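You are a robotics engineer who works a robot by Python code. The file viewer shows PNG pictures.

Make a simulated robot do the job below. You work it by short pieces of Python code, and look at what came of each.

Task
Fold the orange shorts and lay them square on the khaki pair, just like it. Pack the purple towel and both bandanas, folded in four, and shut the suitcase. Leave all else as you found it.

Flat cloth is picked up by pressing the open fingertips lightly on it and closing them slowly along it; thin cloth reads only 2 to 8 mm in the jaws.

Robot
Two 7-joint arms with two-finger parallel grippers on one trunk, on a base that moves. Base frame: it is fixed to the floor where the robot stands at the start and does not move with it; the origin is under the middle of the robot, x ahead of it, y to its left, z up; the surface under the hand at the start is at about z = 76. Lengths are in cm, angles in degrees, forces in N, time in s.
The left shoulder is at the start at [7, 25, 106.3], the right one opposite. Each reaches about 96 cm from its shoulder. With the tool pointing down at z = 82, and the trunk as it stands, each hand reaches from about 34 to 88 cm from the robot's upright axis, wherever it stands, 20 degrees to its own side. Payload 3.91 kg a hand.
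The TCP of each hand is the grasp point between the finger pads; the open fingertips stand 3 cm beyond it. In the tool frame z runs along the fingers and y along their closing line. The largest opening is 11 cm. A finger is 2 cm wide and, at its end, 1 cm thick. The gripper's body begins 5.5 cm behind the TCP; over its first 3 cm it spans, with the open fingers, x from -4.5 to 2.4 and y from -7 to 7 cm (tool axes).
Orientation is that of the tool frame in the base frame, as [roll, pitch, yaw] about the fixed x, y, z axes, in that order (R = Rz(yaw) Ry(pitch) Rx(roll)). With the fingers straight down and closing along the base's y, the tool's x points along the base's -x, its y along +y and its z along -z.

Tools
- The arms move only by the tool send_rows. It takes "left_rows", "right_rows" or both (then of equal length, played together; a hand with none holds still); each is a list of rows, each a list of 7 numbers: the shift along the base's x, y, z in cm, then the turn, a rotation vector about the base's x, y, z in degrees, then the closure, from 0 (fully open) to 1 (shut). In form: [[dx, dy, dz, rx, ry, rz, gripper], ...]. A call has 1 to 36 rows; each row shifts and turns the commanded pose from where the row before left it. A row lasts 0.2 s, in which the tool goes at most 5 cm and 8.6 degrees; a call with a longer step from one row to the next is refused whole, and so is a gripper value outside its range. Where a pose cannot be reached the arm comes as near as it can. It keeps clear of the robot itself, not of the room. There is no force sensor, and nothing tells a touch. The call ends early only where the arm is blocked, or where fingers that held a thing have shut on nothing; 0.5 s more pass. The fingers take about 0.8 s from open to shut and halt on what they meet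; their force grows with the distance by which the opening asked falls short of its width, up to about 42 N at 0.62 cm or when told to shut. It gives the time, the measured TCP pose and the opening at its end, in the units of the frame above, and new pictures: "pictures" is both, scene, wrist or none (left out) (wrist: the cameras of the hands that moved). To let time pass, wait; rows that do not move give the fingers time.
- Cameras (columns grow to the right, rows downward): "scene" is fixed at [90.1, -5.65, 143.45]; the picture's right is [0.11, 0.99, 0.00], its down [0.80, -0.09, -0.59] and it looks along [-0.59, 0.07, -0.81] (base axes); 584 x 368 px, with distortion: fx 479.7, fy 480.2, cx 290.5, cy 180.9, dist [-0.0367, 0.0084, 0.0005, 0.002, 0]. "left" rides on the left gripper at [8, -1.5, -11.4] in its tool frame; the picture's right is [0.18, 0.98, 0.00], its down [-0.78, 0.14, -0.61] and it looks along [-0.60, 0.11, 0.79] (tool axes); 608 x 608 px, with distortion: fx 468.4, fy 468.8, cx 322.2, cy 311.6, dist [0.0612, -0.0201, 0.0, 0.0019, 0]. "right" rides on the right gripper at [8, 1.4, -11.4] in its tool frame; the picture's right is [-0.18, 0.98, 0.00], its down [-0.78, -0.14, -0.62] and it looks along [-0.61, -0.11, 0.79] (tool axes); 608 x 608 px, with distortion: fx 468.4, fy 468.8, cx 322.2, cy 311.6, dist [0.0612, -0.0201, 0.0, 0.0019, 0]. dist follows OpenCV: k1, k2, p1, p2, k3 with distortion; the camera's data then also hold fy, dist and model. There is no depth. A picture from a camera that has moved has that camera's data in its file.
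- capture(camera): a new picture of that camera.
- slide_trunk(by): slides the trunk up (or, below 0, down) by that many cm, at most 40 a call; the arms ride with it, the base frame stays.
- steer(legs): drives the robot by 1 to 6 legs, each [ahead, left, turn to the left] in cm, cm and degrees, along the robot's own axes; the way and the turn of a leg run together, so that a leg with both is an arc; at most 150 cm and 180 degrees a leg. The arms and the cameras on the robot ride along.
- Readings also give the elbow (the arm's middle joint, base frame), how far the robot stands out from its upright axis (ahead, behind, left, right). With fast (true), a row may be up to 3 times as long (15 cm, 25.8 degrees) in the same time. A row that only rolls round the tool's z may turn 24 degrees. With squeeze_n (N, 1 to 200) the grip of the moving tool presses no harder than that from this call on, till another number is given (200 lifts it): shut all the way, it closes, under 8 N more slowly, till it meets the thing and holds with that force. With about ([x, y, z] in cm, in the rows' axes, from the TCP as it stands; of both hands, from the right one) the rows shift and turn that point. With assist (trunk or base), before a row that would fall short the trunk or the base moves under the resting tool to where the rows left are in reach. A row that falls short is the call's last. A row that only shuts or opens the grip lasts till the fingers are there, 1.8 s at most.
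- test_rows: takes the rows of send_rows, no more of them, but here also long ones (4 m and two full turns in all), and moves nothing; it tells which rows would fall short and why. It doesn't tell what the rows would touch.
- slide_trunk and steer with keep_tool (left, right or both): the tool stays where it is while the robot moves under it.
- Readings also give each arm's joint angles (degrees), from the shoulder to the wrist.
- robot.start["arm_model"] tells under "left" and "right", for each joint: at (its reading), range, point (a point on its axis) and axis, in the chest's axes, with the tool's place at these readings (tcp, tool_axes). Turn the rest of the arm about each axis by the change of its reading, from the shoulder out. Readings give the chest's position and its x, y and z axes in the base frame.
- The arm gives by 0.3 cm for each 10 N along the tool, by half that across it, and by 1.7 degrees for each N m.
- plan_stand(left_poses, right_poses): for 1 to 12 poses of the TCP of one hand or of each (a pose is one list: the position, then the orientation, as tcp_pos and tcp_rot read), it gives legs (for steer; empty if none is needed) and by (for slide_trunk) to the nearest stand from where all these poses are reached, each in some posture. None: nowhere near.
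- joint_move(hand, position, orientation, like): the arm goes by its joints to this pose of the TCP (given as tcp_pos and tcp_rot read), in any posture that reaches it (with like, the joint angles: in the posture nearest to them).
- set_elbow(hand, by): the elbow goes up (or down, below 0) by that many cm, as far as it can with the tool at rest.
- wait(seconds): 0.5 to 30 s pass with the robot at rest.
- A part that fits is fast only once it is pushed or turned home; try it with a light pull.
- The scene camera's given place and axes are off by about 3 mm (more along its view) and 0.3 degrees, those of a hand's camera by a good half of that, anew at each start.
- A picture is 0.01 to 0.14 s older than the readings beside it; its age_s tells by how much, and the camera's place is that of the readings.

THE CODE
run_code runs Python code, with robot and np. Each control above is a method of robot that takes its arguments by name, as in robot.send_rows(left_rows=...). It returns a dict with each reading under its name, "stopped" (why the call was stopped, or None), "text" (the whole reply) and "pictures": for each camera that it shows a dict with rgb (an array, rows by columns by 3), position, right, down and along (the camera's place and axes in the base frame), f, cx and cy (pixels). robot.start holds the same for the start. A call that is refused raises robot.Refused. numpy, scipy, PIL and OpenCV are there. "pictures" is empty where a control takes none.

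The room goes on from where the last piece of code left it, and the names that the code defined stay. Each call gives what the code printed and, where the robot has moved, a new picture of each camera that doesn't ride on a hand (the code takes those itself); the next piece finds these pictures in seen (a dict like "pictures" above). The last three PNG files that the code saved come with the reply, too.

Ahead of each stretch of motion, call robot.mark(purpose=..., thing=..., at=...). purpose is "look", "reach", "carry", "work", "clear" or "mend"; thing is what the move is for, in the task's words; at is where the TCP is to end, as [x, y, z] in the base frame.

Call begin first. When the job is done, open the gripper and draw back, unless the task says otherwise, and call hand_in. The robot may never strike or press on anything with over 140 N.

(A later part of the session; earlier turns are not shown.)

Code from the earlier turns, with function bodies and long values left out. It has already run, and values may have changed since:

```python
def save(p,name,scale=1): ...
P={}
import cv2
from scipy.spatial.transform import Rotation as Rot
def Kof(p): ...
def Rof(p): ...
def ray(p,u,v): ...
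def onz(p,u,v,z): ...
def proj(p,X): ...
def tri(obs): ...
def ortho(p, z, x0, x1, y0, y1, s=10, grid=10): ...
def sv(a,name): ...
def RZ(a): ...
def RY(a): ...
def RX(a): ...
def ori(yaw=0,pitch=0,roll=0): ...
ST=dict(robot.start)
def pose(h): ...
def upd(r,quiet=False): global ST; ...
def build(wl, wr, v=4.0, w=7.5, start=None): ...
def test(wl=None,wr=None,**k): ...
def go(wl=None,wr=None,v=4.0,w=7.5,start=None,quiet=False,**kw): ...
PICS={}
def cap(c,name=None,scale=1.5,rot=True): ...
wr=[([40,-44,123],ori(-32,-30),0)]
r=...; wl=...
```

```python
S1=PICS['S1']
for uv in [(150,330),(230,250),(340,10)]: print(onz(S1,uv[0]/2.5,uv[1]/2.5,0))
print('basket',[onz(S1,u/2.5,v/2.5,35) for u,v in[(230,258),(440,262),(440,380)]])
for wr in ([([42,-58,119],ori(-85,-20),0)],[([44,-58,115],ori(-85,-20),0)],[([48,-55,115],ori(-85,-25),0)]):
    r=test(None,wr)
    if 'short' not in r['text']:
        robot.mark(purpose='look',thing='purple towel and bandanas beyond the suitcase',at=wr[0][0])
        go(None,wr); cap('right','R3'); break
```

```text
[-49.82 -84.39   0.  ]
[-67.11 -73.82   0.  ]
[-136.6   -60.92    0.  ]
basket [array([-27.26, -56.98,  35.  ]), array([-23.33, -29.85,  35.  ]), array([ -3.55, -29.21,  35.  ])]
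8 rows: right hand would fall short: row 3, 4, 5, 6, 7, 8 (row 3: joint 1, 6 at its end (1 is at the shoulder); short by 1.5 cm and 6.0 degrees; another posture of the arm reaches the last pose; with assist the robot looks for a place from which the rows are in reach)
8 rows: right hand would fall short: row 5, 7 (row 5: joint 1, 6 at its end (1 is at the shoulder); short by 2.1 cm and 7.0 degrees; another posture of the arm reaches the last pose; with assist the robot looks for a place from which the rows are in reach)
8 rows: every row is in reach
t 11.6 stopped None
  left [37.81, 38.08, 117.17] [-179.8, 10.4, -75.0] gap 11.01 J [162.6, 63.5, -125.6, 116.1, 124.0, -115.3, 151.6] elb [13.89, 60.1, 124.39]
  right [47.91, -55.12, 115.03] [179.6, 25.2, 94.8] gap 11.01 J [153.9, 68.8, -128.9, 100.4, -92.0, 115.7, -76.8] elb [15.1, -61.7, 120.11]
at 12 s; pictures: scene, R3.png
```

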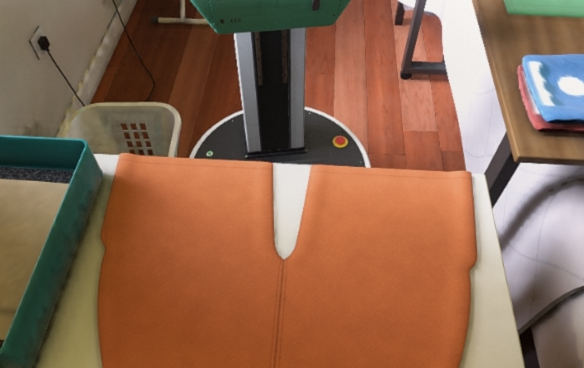

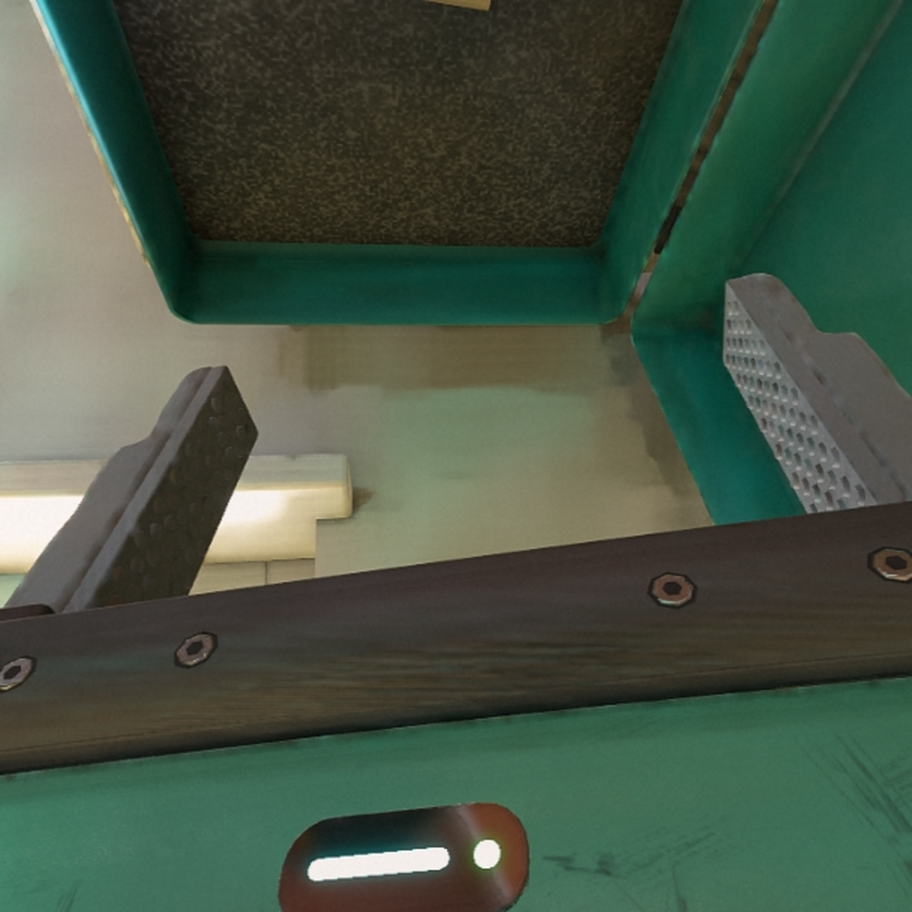

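```python
from scipy.optimize import least_squares
AM=robot.start['arm_model']
def chest(): return np.array(ST['chest position'],float),np.array(ST['chest axes'],float).T
def fk(h,q,ch=None,pts=False):
    m=AM[h]; R=np.eye(3); t=np.zeros(3); PP=[]
    for i in range(7):
        a=np.array(m['axis'][i]);a=a/np.linalg.norm(a); p=np.array(m['point'][i])
        PP.append(R@p+t)
        Ri=cv2.Rodrigues(a*np.radians(q[i]-m['at'][i]))[0]
        t=R@(p-Ri@p)+t; R=R@Ri
    c,C=ch if ch else chest()
    pos=C@(R@np.array(m['tcp'])+t)+c; Rt=C@R@np.array(m['tool_axes']).T
    if pts: return pos,Rot.from_matrix(Rt),[C@x+c for x in PP]
    return pos,Rot.from_matrix(Rt)
def ik(h,pos,R,q0,ch=None,wq=0.01,marg=3):
    rg=np.array(AM[h]['range']); q0=np.clip(q0,rg[:,0]+marg+.1,rg[:,1]-marg-.1)
    def f(q):
        p,r=fk(h,q,ch); return np.r_[p-pos,(r*R.inv()).as_rotvec(degrees=True)*0.5,wq*(q-q0)]
    s=least_squares(f,q0,bounds=(rg[:,0]+marg,rg[:,1]-marg)); return s.x,np.linalg.norm(s.fun[:6])
for h in('left','right'):
    p,r=fk(h,ST[h+'_joint angles']); print(p,r.as_euler('xyz',degrees=True),pose(h)[0],ST[h+'_tcp_rot'])
CAM={'left':(np.array([8,-1.5,-11.4]),np.array([[0.18,0.98,0],[-0.78,0.14,-0.61],[-0.60,0.11,0.79]])),'right':(np.array([8,1.4,-11.4]),np.array([[-0.18,0.98,0],[-0.78,-0.14,-0.62],[-0.61,-0.11,0.79]]))}
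def campose(h,pos,R):
    o,A=CAM[h]; M=R.as_matrix(); p=dict(P[h]); p['position']=pos+M@o; p['right'],p['down'],p['along']=(M@A.T).T; return p
def lookq(h,target,uv=(320,170),zmin=112,wq=0.05,box=None):
    q0=np.array(ST[h+'_joint angles']); rg=np.array(AM[h]['range']); q0=np.clip(q0,rg[:,0]+6,rg[:,1]-6)
    def f(q):
        p,r,pp=fk(h,q,pts=True); c=campose(h,p,r); d=np.array(target)-c['position']; d/=np.linalg.norm(d)
        e=[*((ray(c,*uv)-d)*100),max(0,zmin-p[2]),max(0,zmin-pp[3][2]-5)]
        if box: e+=list(np.maximum(0,np.array(box[0])-p))+list(np.maximum(0,p-np.array(box[1])))
        return np.r_[e,wq*(q-q0)]
    s=least_squares(f,q0,bounds=(rg[:,0]+5,rg[:,1]-5)); p,r,pp=fk(h,s.x,pts=True)
    print(h,'q',s.x,'tcp',p,r.as_euler('xyz',degrees=True),'elbow',pp[3],'wrist',pp[5],'err',np.linalg.norm(s.fun[:3])); return s.x,p,r
lookq('left',[-60,90,70]); lookq('left',[-120,30,70],box=([-30,55,112],[40,80,150])); lookq('right',[-100,-50,60],box=([-30,-70,112],[40,-50,150]))
```

```text
[ 37.37  38.1  117.39] [-179.46   10.39  -74.91] [ 37.81  38.08 117.17] [-179.8, 10.4, -75.0]
[ 47.46 -55.06 115.29] [179.44  25.28  94.69] [ 47.91 -55.12 115.03] [179.6, 25.2, 94.8]
left q [ 155.32   30.82 -142.    123.05  159.   -110.    167.  ] tcp [ 29.87  24.66 110.24] [140.17  37.79 -79.93] elbow [ 22.81  44.44 137.54] wrist [ 43.41  17.99 121.77] err 0.7744486102692494
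left q [ 137.22   69.04 -142.    116.91  159.   -110.    167.  ] tcp [ 31.56  34.09 101.18] [114.61  10.69 -63.51] elbow [ 18.46  61.91 116.68] wrist [ 47.68  40.48 108.96] err 7.116046650504166
right q [ 161.18   77.02 -142.    139.     -4.65  110.    -14.33] tcp [ 17.26 -30.31 109.65] [-116.28   -6.5    80.  ] elbow [ 11.58 -63.7  115.54] wrist [ 33.87 -34.21 118.  ] err 1.7798474224793
at 12 s; pictures: none, as the robot has not moved
```

```python
a=ortho(PICS['L3'],72,-50,70,20,130,7); b=ortho(PICS['S1'],72,-50,70,20,80,7); sv(np.hstack([a,b]),'o.png')
print('shirt corner',tri([(S1,1310/2.5,140/2.5),(PICS['L3'],662/1.5,236/1.5)]),'table corner',tri([(S1,1286/2.5,400/2.5),(PICS['L1'],843/1.5,153/1.5)]))
rng=np.random.default_rng(0)
def looksearch(h,target,box,uv=(320,170),n=12):
    q0=np.array(ST[h+'_joint angles']); rg=np.array(AM[h]['range']); out=[]
    def f(q):
        p,r,pp=fk(h,q,pts=True); c=campose(h,p,r); d=np.array(target)-c['position']; d/=np.linalg.norm(d)
        dd=Rof(c).T@np.array([(uv[0]-322)/468,(uv[1]-311)/468,1]); dd/=np.linalg.norm(dd)
        e=[*((dd-d)*200),max(0,100-pp[3][2])]+list(np.maximum(0,np.array(box[0])-p))+list(np.maximum(0,p-np.array(box[1])))
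        return np.r_[e,0.02*(q-q0)]
    for k in range(n):
        s=least_squares(f,rng.uniform(rg[:,0]+9,rg[:,1]-9),bounds=(rg[:,0]+8,rg[:,1]-8),max_nfev=60); out.append((s.cost,s.x))
    out.sort(key=lambda t:t[0])
    for c,q in out[:5]:
        p,r,pp=fk(h,q,pts=True); print(round(c,1),'q',q.round(),'tcp',p.round(),r.as_euler('xyz',degrees=True).round(),'z',r.as_matrix()[:,2],'x',r.as_matrix()[:,0],'elb',pp[3].round(),'wr',pp[5].round())
    return out
o=looksearch('left',[-60,70,70],([0,50,115],[50,90,150]))
```

```text
shirt corner (array([22.26, 46.79, 84.35]), [0.02, 0.02]) table corner (array([42.93, 38.39, 79.26]), [0.08, 0.08])
11.1 q [  -5.  139.  -83.   66.  139. -107.   24.] tcp [ -0.  80. 115.] [128. -11. -65.] z [-0.67 -0.43 -0.61] x [ 0.41 -0.89  0.19] elb [  9.  53. 135.] wr [ 13.  89. 126.]
12.4 q [162.  31. 101.  74. 156. -94.  70.] tcp [  9.  78. 115.] [145.  25. -38.] z [-0.63 -0.24 -0.74] x [ 0.72 -0.55 -0.43] elb [ 18.  47. 138.] wr [ 21.  83. 129.]
13.9 q [ 124.   52.  -23.   99. -114. -107.  135.] tcp [ -0.  50. 145.] [-155.  -55.  129.] z [-0.79  0.32 -0.52] x [-0.36  0.45  0.82] elb [ 27.  56. 122.] wr [ 15.  44. 155.]
13.9 q [ 124.   52.  -23.  100. -114. -107.  135.] tcp [ -0.  50. 145.] [-156.  -55.  130.] z [-0.8   0.31 -0.52] x [-0.36  0.44  0.82] elb [ 27.  56. 122.] wr [ 15.  44. 155.]
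14.6 q [ 123.   45.  -16.  104. -112. -107.  100.] tcp [ -0.  50. 143.] [-135.  -36.   86.] z [-0.68  0.47 -0.57] x [0.05 0.8  0.59] elb [ 30.  53. 124.] wr [ 13.  41. 154.]
at 12 s; pictures: o.png
```

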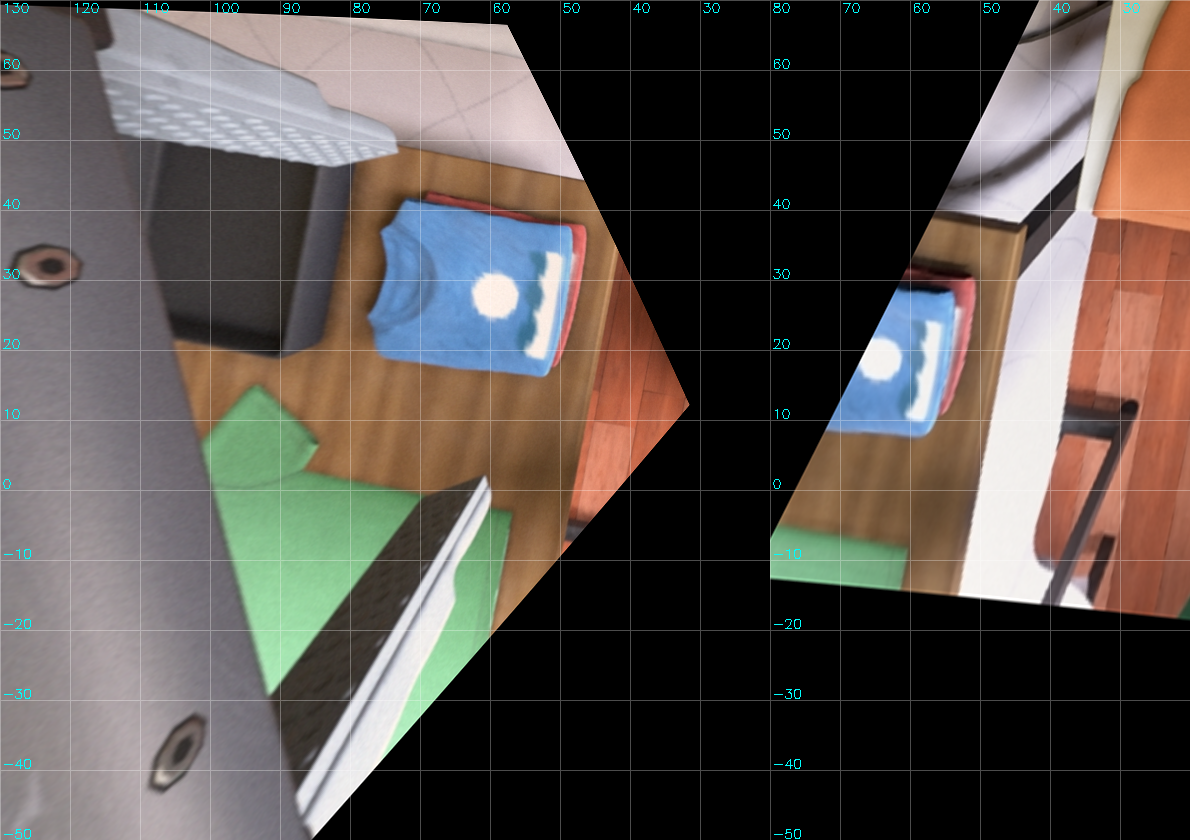

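```python
for pos,yaw,pit in [([10,75,112],160,-30),([20,70,112],150,-35),([15,80,110],170,-35),([5,80,108],175,-35)]:
    q,e=ik('left',np.array(pos),ori(yaw,pit),np.array(ST['left_joint angles'])); print(pos,yaw,pit,q,e)
    test([([36,60,108],ori(110,-10),0),(pos,ori(yaw,pit),0)],None)
```

```text
[10, 75, 112] 160 -30 [  48.17  136.75  -50.9    99.06   96.69 -112.    128.21] 0.042686020454494385
14 rows: left hand would fall short: row 2, 3, 4, 5, 6, 7, 8, 9, 10, 11, 12, 13, 14 (row 2: joint 1, 6 at its end (1 is at the shoulder); short by 3.7 cm and 1.0 degrees; another posture of the arm reaches the last pose; with assist the robot looks for a place from which the rows are in reach)
[20, 70, 112] 150 -35 [ 157.08   77.83 -144.     55.58   62.09 -112.    109.28] 25.59120577218483
13 rows: left hand would fall short: row 2, 3, 4, 5, 6, 7, 8, 9, 10, 11, 12, 13 (row 2: joint 1, 6 at its end (1 is at the shoulder); short by 3.7 cm and 1.0 degrees; another posture of the arm reaches the last pose; with assist the robot looks for a place from which the rows are in reach)
[15, 80, 110] 170 -35 [  33.11  128.27  -47.2    85.01   97.6  -112.    134.52] 0.060362863558351916
15 rows: left hand would fall short: row 2, 3, 4, 5, 6, 7, 8, 9, 10, 11, 12, 13, 14, 15 (row 2: joint 1, 6 at its end (1 is at the shoulder); short by 3.7 cm and 1.0 degrees; another posture of the arm reaches the last pose; with assist the robot looks for a place from which the rows are in reach)
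[5, 80, 108] 175 -35 [  48.34  133.94  -61.13   89.8    92.68 -112.    133.11] 0.0412391737264178
16 rows: left hand would fall short: row 2, 3, 4, 5, 6, 7, 8, 9, 10, 11, 12, 13, 14, 15, 16 (row 2: joint 1, 6 at its end (1 is at the shoulder); short by 3.7 cm and 1.0 degrees; another posture of the arm reaches the last pose; with assist the robot looks for a place from which the rows are in reach)
at 12 s; pictures: scene
```

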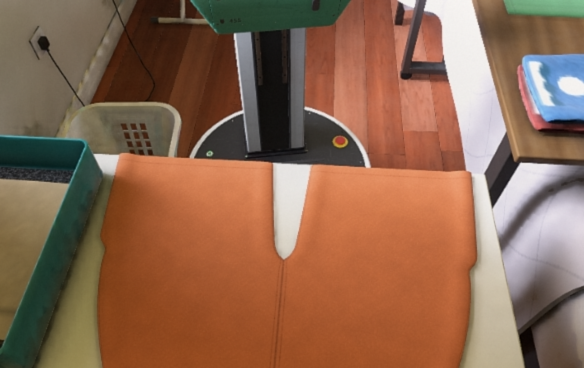

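```python
def crop(p,u,v,r=30,s=8):
    im=p['rgb']; pad=np.pad(im,((r,r),(r,r),(0,0))); u=int(round(u));v=int(round(v)); c=pad[v:v+2*r,u:u+2*r]
    c=cv2.resize(c,None,fx=s,fy=s,interpolation=cv2.INTER_CUBIC)
    for k in range(0,2*r):
        if (u-r+k)%10==0: cv2.line(c,(int((k+.5)*s),0),(int((k+.5)*s),8),(0,255,255),1); cv2.putText(c,str(u-r+k),(int((k+.5)*s)-12,20),0,0.4,(0,255,255),1)
        if (v-r+k)%10==0: cv2.line(c,(0,int((k+.5)*s)),(8,int((k+.5)*s)),(0,255,255),1); cv2.putText(c,str(v-r+k),(10,int((k+.5)*s)+4),0,0.4,(0,255,255),1)
    return c
L1,L2,R1,R2,R3=[PICS[k] for k in('L1','L2','R1','R2','R3')]
a=np.hstack([crop(S1,478,178,25),crop(S1,284,252,25),crop(S1,472,268,25)])
b=np.hstack([crop(L1,495,90,25),crop(L1,175,140,25),crop(L1,392,222,25)])
sv(np.vstack([a,b]),'o.png')
im=cv2.resize(S1['rgb'][140:368,60:540],None,fx=3,fy=3,interpolation=cv2.INTER_CUBIC).astype(float)
g=im[...,0]; g=cv2.GaussianBlur(g,(0,0),3); g=np.clip((g-cv2.GaussianBlur(g,(0,0),50))*7+128,0,255); sv(g.astype(np.uint8),'o2.png')
```

```text
at 12 s; pictures: o.png, o2.png
```

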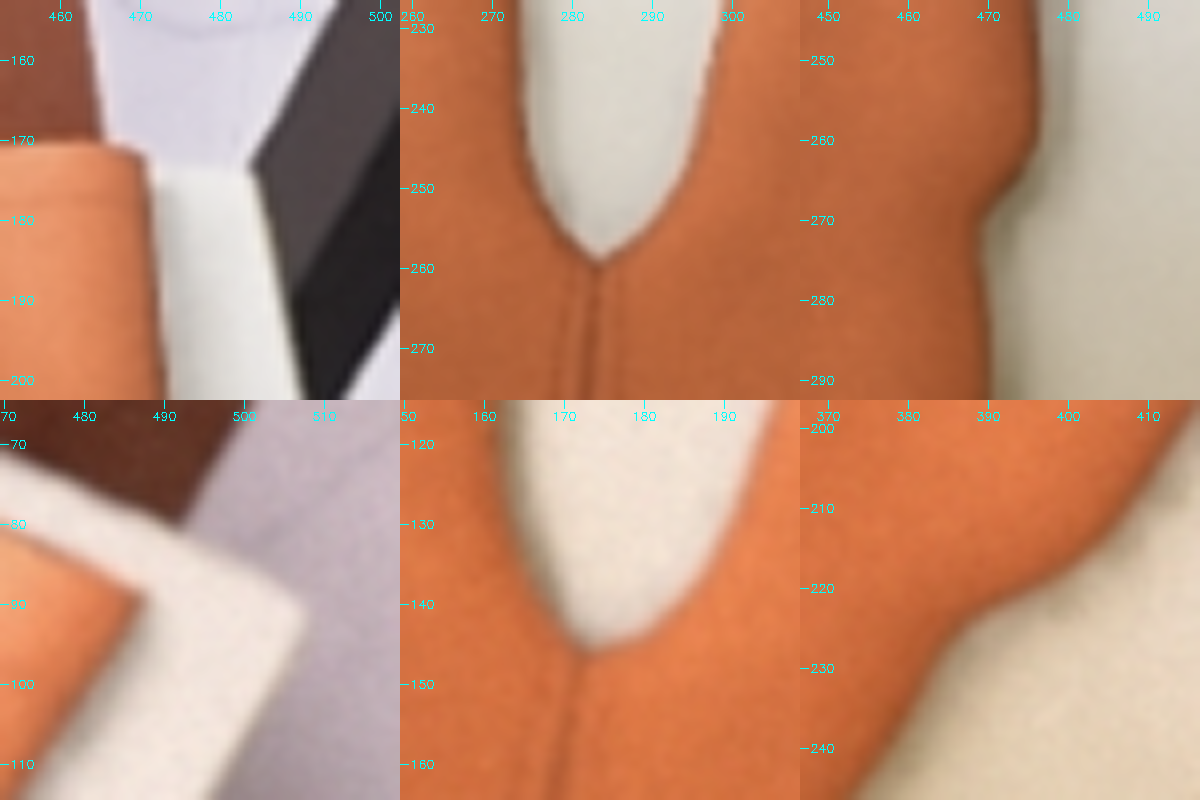

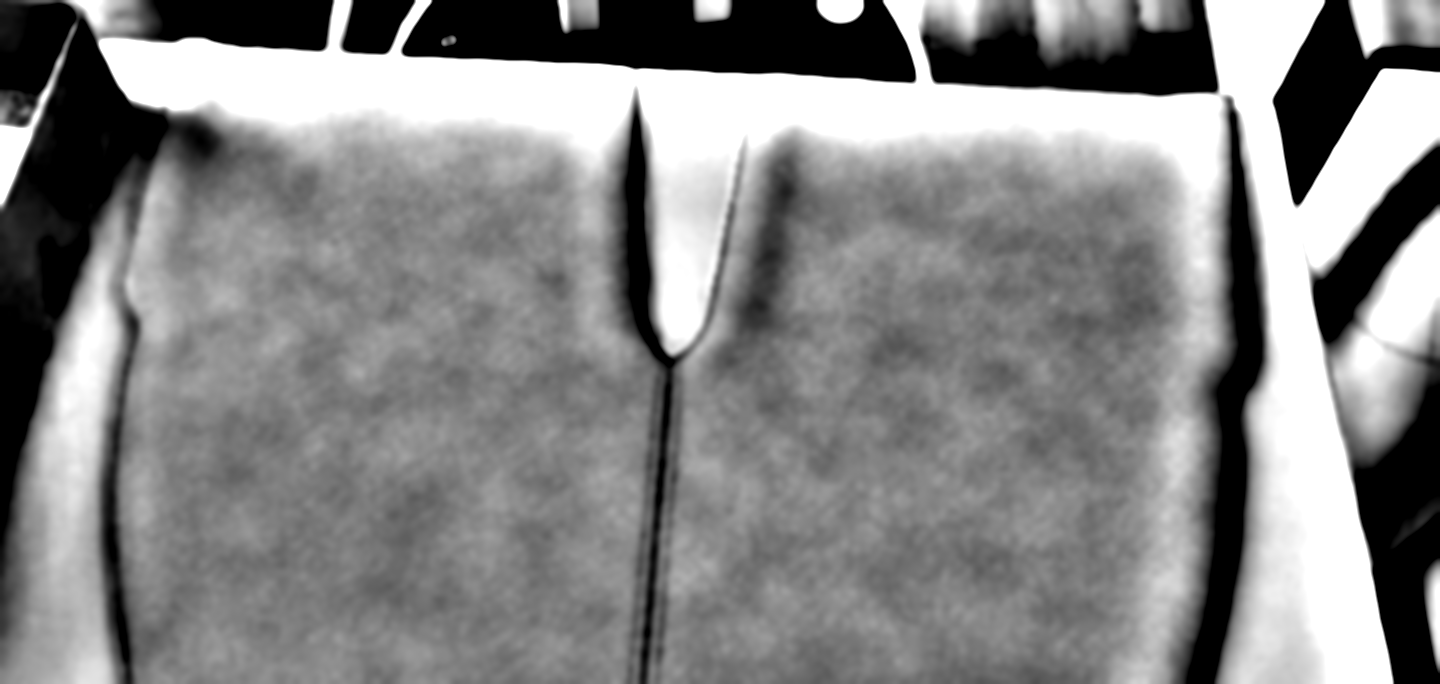

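```python
print('table corner',tri([(S1,484,173.5),(L1,508,91)]))
print('hem corner',tri([(S1,470.5,172),(L1,487.5,89)]))
print('crotch',tri([(S1,283.3,259.5),(L1,172.7,146)]))
print('notch',tri([(S1,469.5,269),(L1,387,224)]))
print('waist L',tri([(L1,388/1.5,537/1.5),(L2,513/1.5,217/1.5)]))
print('waist mid seam',tri([(L1,220/1.5,441/1.5),(L2,317/1.5,111/1.5),(P['left'],36/1.5,415/1.5)]))
print('hinge1',tri([(R1,567/1.5,456/1.5),(R2,613/1.5,96/1.5)]))
print('hinge2',tri([(R1,258/1.5,549/1.5),(R2,291/1.5,265/1.5),(R3,664/1.5,235/1.5)]))
print('khaki hem corner',tri([(R1,286/1.5,367/1.5),(R2,257/1.5,32/1.5),]), tri([(R1,311/1.5,374/1.5),(R2,290/1.5,37/1.5),(R3,490/1.5,10/1.5)]))
print('khaki waist corner',tri([(R1,438/1.5,400/1.5),(R2,450/1.5,45/1.5)]))
print('khaki near-left',tri([(R1,543/1.5,7/1.5),(S1,172/2.5,460/2.5)]))
print('floor corner far right',tri([(R2,212/1.5,227/1.5),(R3,598/1.5,247/1.5)]))
save(R1,'o.png',2.2)
sv(cv2.resize(S1['rgb'][120:368,0:160],None,fx=5,fy=5,interpolation=cv2.INTER_CUBIC),'o2.png')
```

```text
table corner (array([43.32, 33.5 , 76.61]), [0.22, 0.22])
hem corner (array([43.35, 30.83, 77.48]), [0.16, 0.16])
crotch (array([56.03, -3.23, 76.82]), [0.25, 0.25])
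notch (array([61.08, 24.58, 77.26]), [0.25, 0.25])
waist L (array([80.58, 10.12, 85.36]), [0.02, 0.02])
waist mid seam (array([79.93, -8.09, 75.3 ]), [0.09, 0.02, 0.09])
hinge1 (array([ 77.69, -54.63,  72.93]), [0.15, 0.15])
hinge2 (array([ 61.06, -80.87,  85.99]), [0.17, 0.13, 0.07])
khaki hem corner (array([ 47.19, -64.58,  85.39]), [0.19, 0.19]) (array([ 50.1 , -65.67,  82.33]), [0.37, 0.39, 0.69])
khaki waist corner (array([ 67.57, -65.28,  66.09]), [0.12, 0.12])
khaki near-left (array([ 39.09, -36.97,  78.84]), [0.59, 0.59])
floor corner far right (array([ 58.6 , -91.03,  76.69]), [0.03, 0.03])
at 12 s; pictures: o.png, o2.png
```

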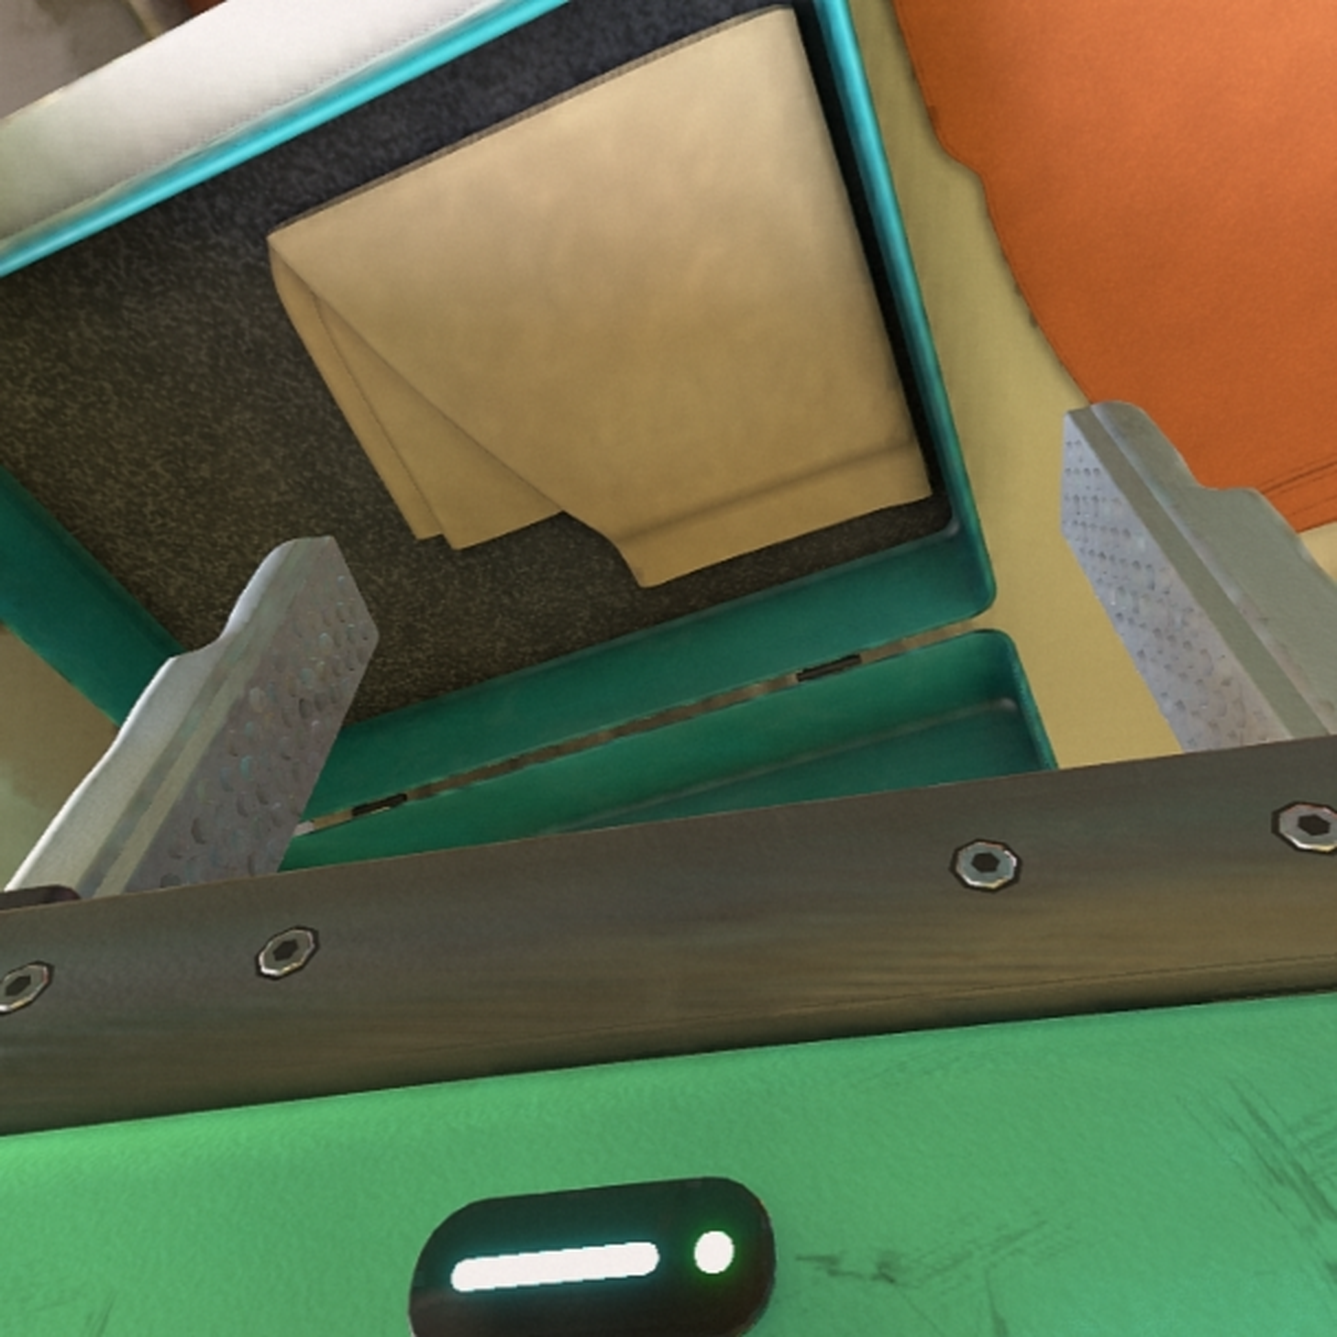

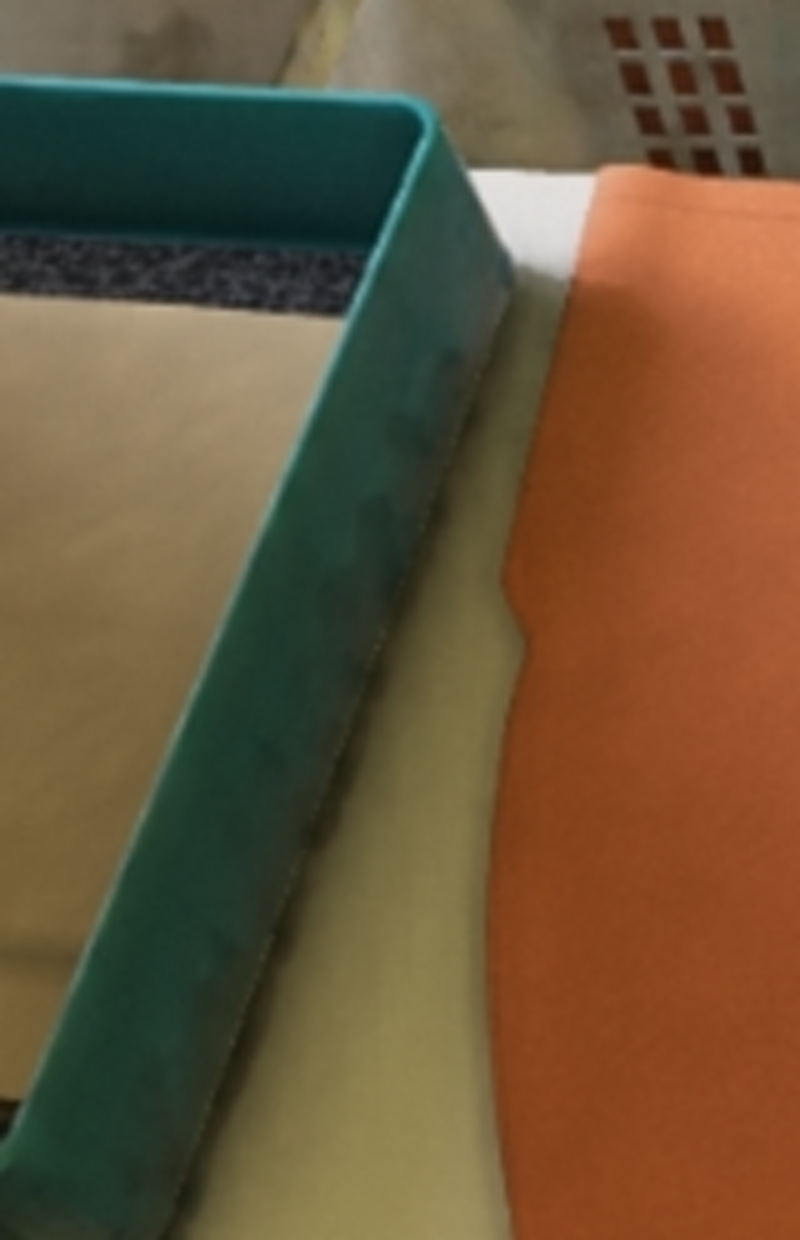

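```python
TH=-10.5; U=np.array([np.cos(np.radians(TH)),np.sin(np.radians(TH)),0]); W=np.array([-U[1],U[0],0]); C0=np.array([56.0,-3.2,0])
def T(u,w,z): return C0+u*U+w*W+np.array([0,0,z])
def UW(X): d=np.array(X)-C0; return np.array([d@U,d@W,X[2]])
def orthoT(p,z,u0,u1,w0,w1,s=12,grid=5):
    q=dict(p); M=np.array([U,W,[0,0,1]]); q['position']=M@(np.array(p['position'])-C0)
    for k in('right','down','along'): q[k]=M@np.array(p[k])
    return ortho(q,z,u0,u1,w0,w1,s,grid)
print('case bottom corner',UW(onz(S1,102,176,76.4)))
for z in (84,85,86,87,88): print(z,'rim corner S1',UW(onz(S1,86,140,z)),'rim left edge R1',UW(onz(R1,843/2.2,0,z)),'near rim R1',UW(onz(R1,565/2.2,3/2.2,z)),'S1 near rim',UW(onz(S1,0,135.5,z)),'far rim R1',UW(onz(R1,975/2.2,615/2.2,z)))
a=orthoT(S1,77.2,-25,35,-45,40,12); sv(a,'o.png')
a=orthoT(R1,78.5,-22,25,-95,-25,16); sv(a,'o2.png')
a=np.vstack([orthoT(L2,77.2,15,55,-35,35,14),orthoT(L1,77.2,-25,35,-35,35,14)]); sv(a,'o3.png')
```

```text
case bottom corner [-13.96 -33.    76.4 ]
84 rim corner S1 [-15.65 -33.81  84.  ] rim left edge R1 [-11.39 -34.12  84.  ] near rim R1 [-15.34 -44.09  84.  ] S1 near rim [-15.64 -48.88  84.  ] far rim R1 [ 20.33 -35.61  84.  ]
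85 rim corner S1 [-14.81 -33.18  85.  ] rim left edge R1 [-11.58 -34.17  85.  ] near rim R1 [-15.44 -43.93  85.  ] S1 near rim [-14.8  -47.99  85.  ] far rim R1 [ 19.48 -35.63  85.  ]
86 rim corner S1 [-13.98 -32.55  86.  ] rim left edge R1 [-11.77 -34.22  86.  ] near rim R1 [-15.55 -43.78  86.  ] S1 near rim [-13.97 -47.1   86.  ] far rim R1 [ 18.63 -35.65  86.  ]
87 rim corner S1 [-13.14 -31.92  87.  ] rim left edge R1 [-11.95 -34.27  87.  ] near rim R1 [-15.65 -43.62  87.  ] S1 near rim [-13.13 -46.22  87.  ] far rim R1 [ 17.78 -35.67  87.  ]
88 rim corner S1 [-12.31 -31.28  88.  ] rim left edge R1 [-12.14 -34.33  88.  ] near rim R1 [-15.76 -43.46  88.  ] S1 near rim [-12.3  -45.33  88.  ] far rim R1 [ 16.93 -35.69  88.  ]
at 12 s; pictures: o.png, o2.png, o3.png
```

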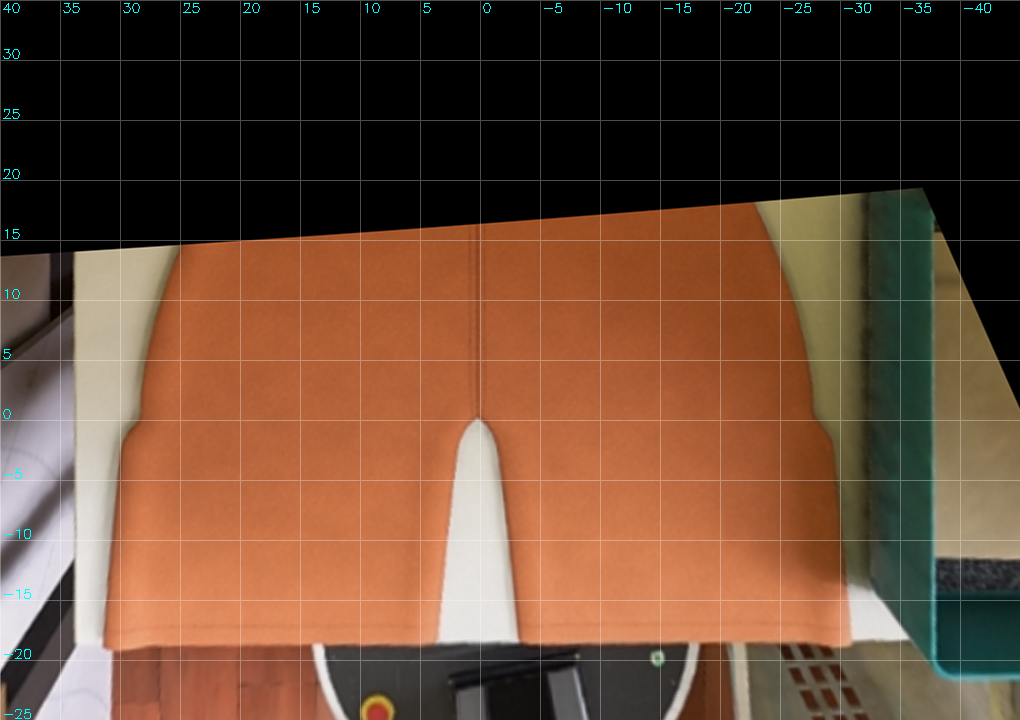

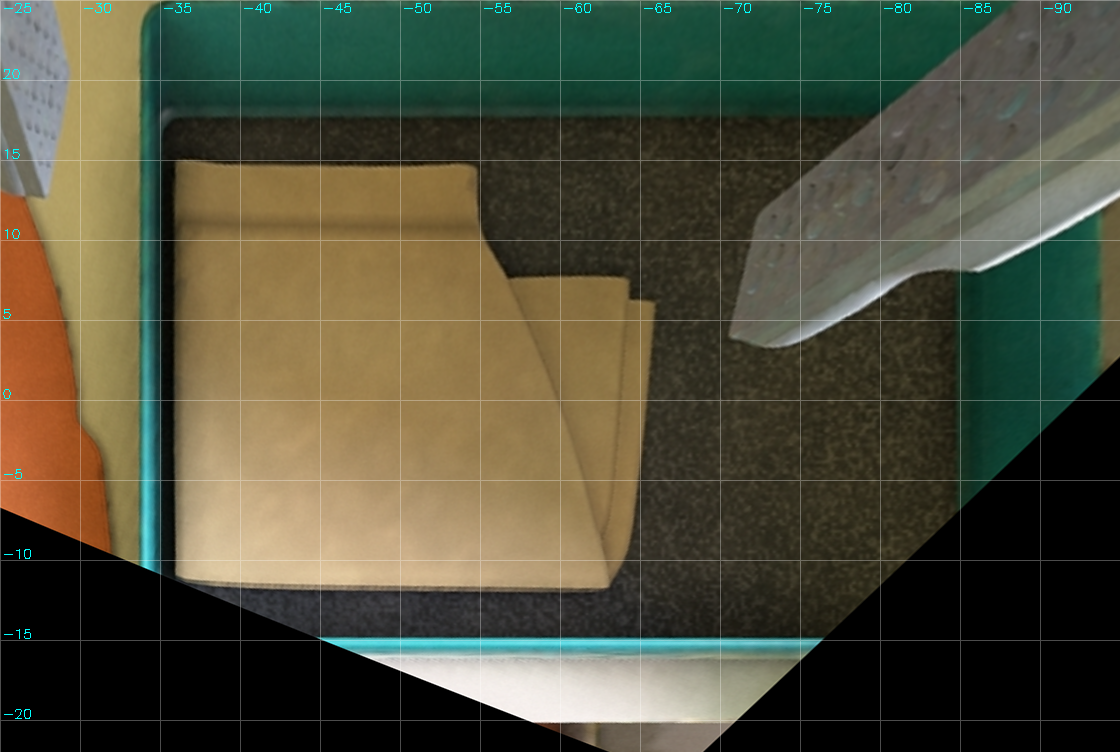

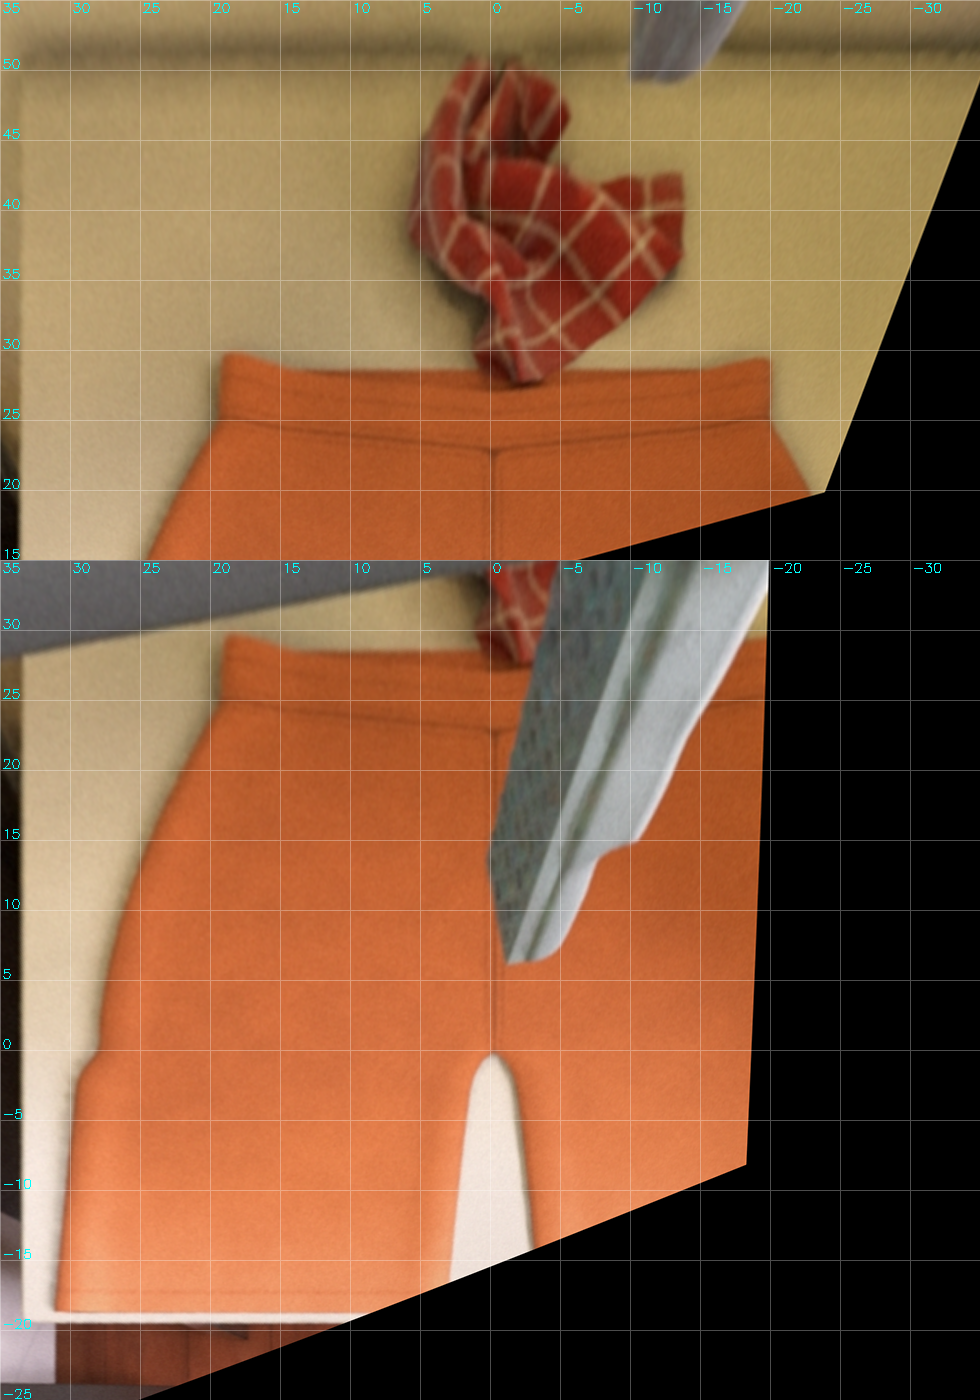

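```python
robot.mark(purpose='reach',thing='orange shorts',at=list(map(float,T(26.5,17.5,80).round(1))))
r=upd(robot.steer(legs=[[6,0,0]])); print(r['robot x, y, heading'],r['chest position'],r['stands out'])
def oT(yaw=0,pitch=0,roll=0): return ori(TH+yaw,pitch,roll)
wl=[(T(-12,33,102),oT(40,0),0.3),(T(-15,29,90),oT(0,0),0.45),(T(-15,29,79.3),oT(),0.45),(T(-17,36,82),oT(),1),(T(-17,28,100),oT(),1),(T(-17,7,108),oT(),1),(T(-17,-12,98),oT(),1),(T(-17,-22,82),oT(),1)]
wr=[(T(8,-22,108),oT(-30,-25),0.3),(T(22,17,90),oT(0,-28),0.45),(T(25,17,79.3),oT(0,-28),0.45),(T(23,24,82),oT(0,-28),1),(T(23,19,93),oT(0,-28),1),(T(23,7,97),oT(0,-28),1),(T(23,-5,92),oT(0,-28),1),(T(23,-10,82),oT(0,-28),1)]
test(wl,wr)
```

```text
t 13.2 stopped None
  left [43.58, 38.05, 117.19] [-179.8, 10.4, -75.0] gap 11.01 J [162.6, 63.5, -125.6, 116.1, 124.1, -115.3, 151.6] elb [19.69, 60.08, 124.41]
  right [53.7, -55.06, 115.06] [179.5, 25.2, 94.9] gap 11.01 J [154.0, 68.9, -128.9, 100.5, -92.0, 115.6, -76.8] elb [20.88, -61.69, 120.1]
[5.69, -0.05, 0.0] [6.0, -0.02, 106.32] [55.0, 29.0, 68.0, 70.0]
50 rows: every row is in reach
at 13 s; pictures: scene
```

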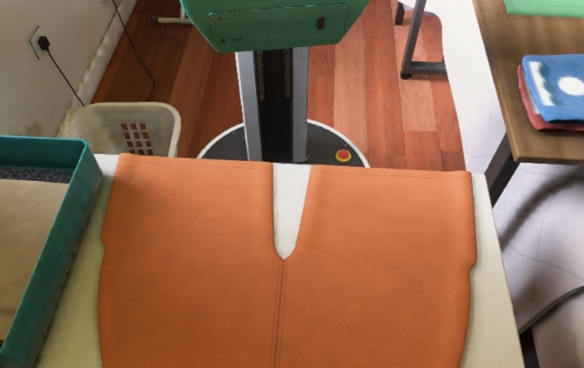

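```python
robot.mark(purpose='reach',thing='orange shorts',at=list(map(float,T(25,17,79.3).round(1))))
wl=[(T(-12,33,102),oT(40,0),0.3),(T(-15.5,29.3,86),oT(0,0),0.5)]
wr=[(T(8,-22,108),oT(-30,-25),0.3),(T(23,17.5,87),oT(0,-26),0.5)]
go(wl,wr,v=4.5,w=8)
cap('left','L4');cap('right','R4')
```

```text
t 18.9 stopped None
  left [46.22, 28.47, 86.01] [-179.9, -0.2, 169.5] gap 5.4 J [116.3, 65.3, -121.8, 135.1, 92.2, -77.1, 56.1] elb [29.7, 60.61, 113.39]
  right [82.03, 9.77, 86.92] [-179.8, 26.0, 169.8] gap 5.4 J [100.5, -7.9, -115.2, 53.5, -91.2, 66.7, -105.2] elb [51.69, -17.68, 112.69]
at 19 s; pictures: scene, L4.png, R4.png
```

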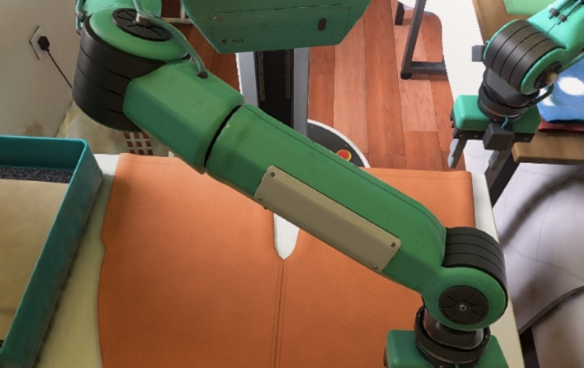

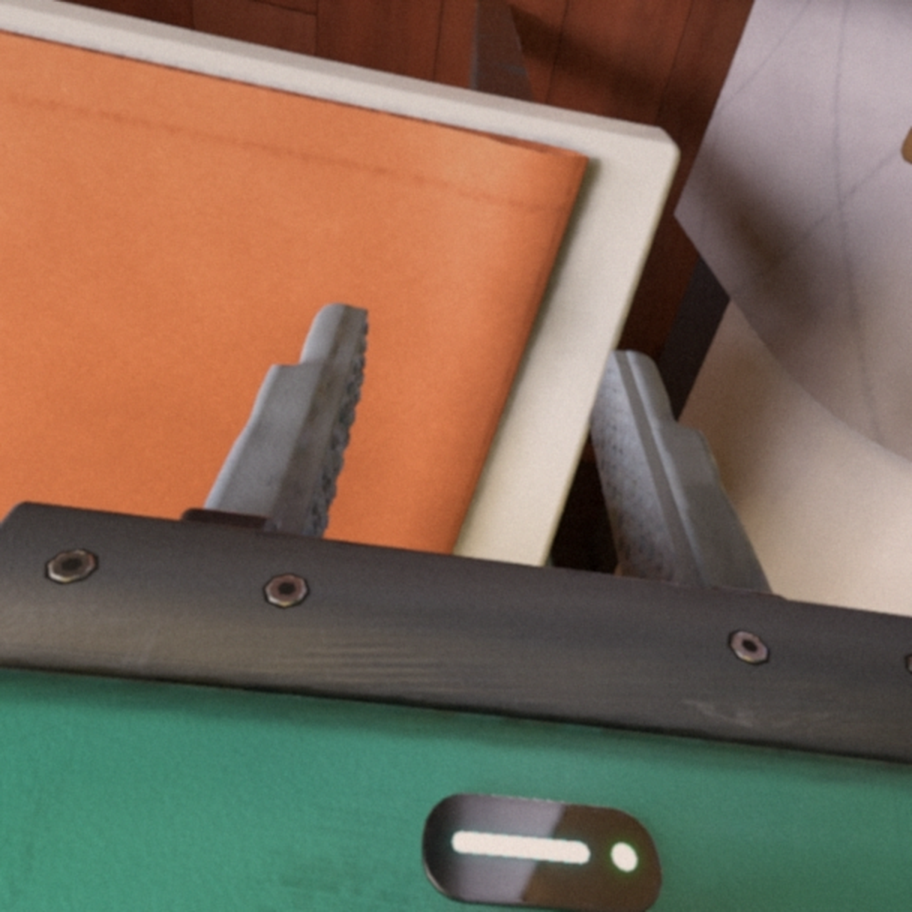

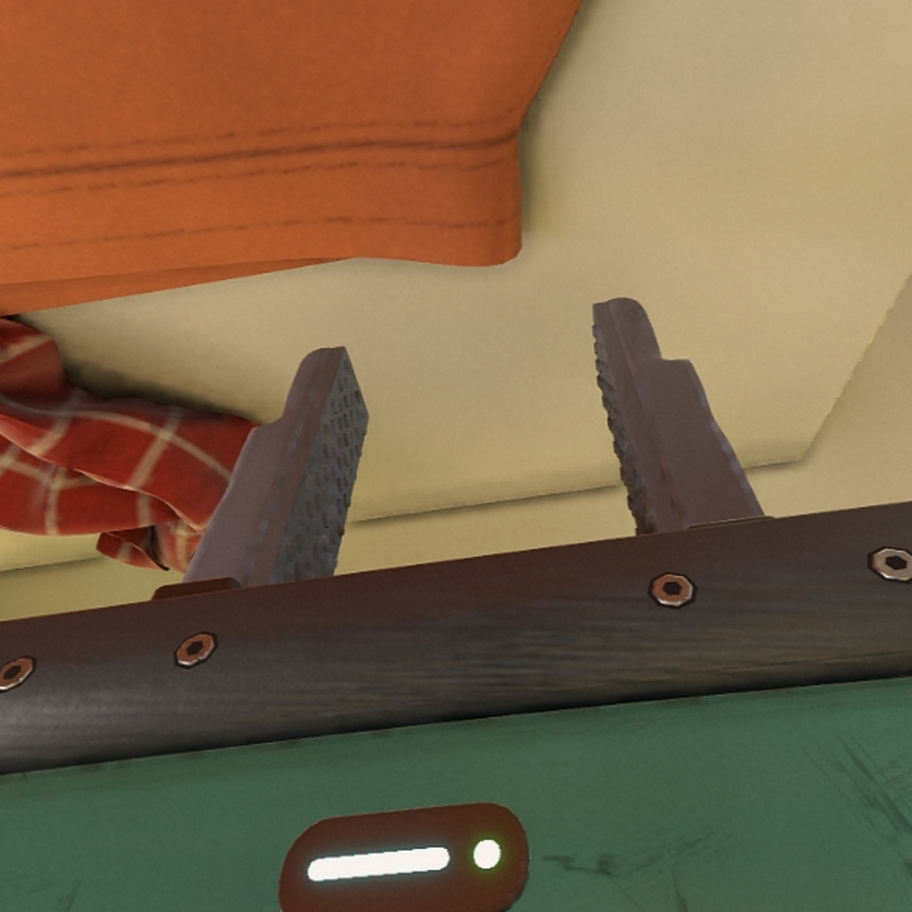

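```python
L4,R4=PICS['L4'],PICS['R4']
def t3(*o):
    X,e=tri([(p,u/s,v/s) for p,u,v,s in o]); return UW(X),e
print('table corner',t3((L4,679,150,1.5),(L1,508,91,1),(S1,484,173.5,1)),t3((L4,679,150,1.5),(S1,484,173.5,1)))
print('hem corner',t3((L4,587,157,1.5),(L1,487.5,89,1),(S1,470.5,172,1)))
print('waist corner',t3((R4,512,259,1.5),(L2,513,217,1.5)))
print('waist seam end',t3((R4,519,134,1.5),(L2,527,183,1.5)))
print('table far corner',t3((R4,803,458,1.5),(L2,587,354,1.5)))
sv(np.hstack([orthoT(L4,76.8,-24,-4,20,40,25,2),orthoT(R4,76.8,18,38,5,25,25,2)]),'o.png')
print(UW(pose('left')[0]),UW(pose('right')[0]))
```

```text
table corner (array([-19.2 ,  33.93,  76.53]), [0.21, 0.34, 0.13]) (array([-19.23,  34.09,  76.59]), [0.05, 0.05])
hem corner (array([-18.74,  31.35,  77.28]), [0.23, 0.3, 0.09])
waist corner (array([26.61, 18.41, 79.89]), [0.33, 0.33])
waist seam end (array([22.51, 18.85, 79.95]), [0.23, 0.23])
table far corner (array([51.97, 33.92, 75.49]), [0.64, 0.64])
[-15.39  29.36  86.01] [23.23 17.5  86.92]
at 19 s; pictures: o.png
```

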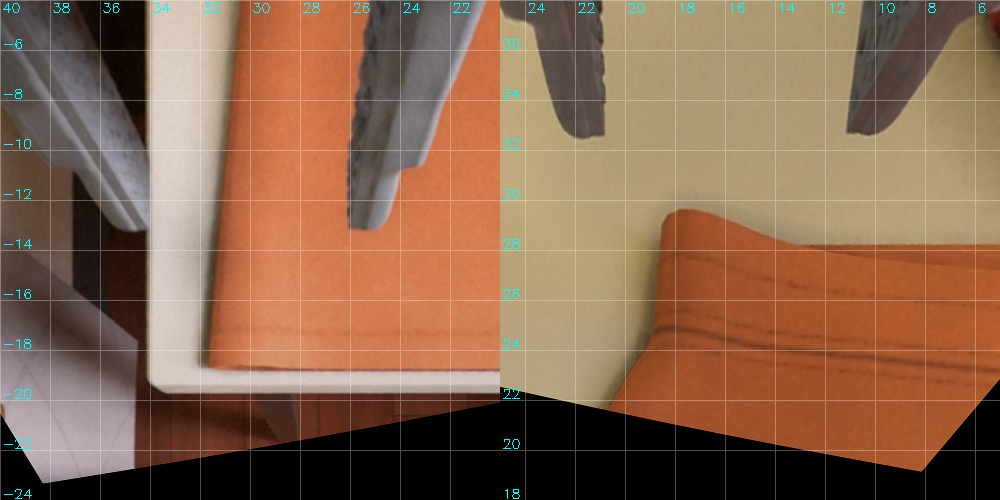

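```python
wl=[(T(-15.8,29.3,80.5),oT(0,0),0.5),(T(-15.8,29.3,79.0),None,0.5,2)]
wr=[(T(25.2,17.1,80.5),oT(0,-26),0.5),(T(25.2,17.1,79.1),None,0.5,2)]
go(wl,wr,v=3)
print(UW(pose('left')[0]),UW(pose('right')[0]))
a=cap('left');b=cap('right'); sv(np.hstack([a['rgb'],b['rgb']]),'o.png')
```

```text
t 20.4 stopped None
  left [45.72, 28.48, 79.2] [-179.8, 0.2, 169.4] gap 5.4 J [104.7, 64.9, -122.5, 134.3, 80.6, -71.8, 58.6] elb [31.0, 60.49, 110.12]
  right [83.82, 8.97, 79.26] [179.9, 26.0, 169.2] gap 5.4 J [92.6, -10.0, -117.8, 45.8, -93.9, 61.7, -107.0] elb [51.89, -16.29, 107.29]
[-15.88  29.28  79.2 ] [25.14 17.04 79.26]
at 20 s; pictures: scene, o.png
```

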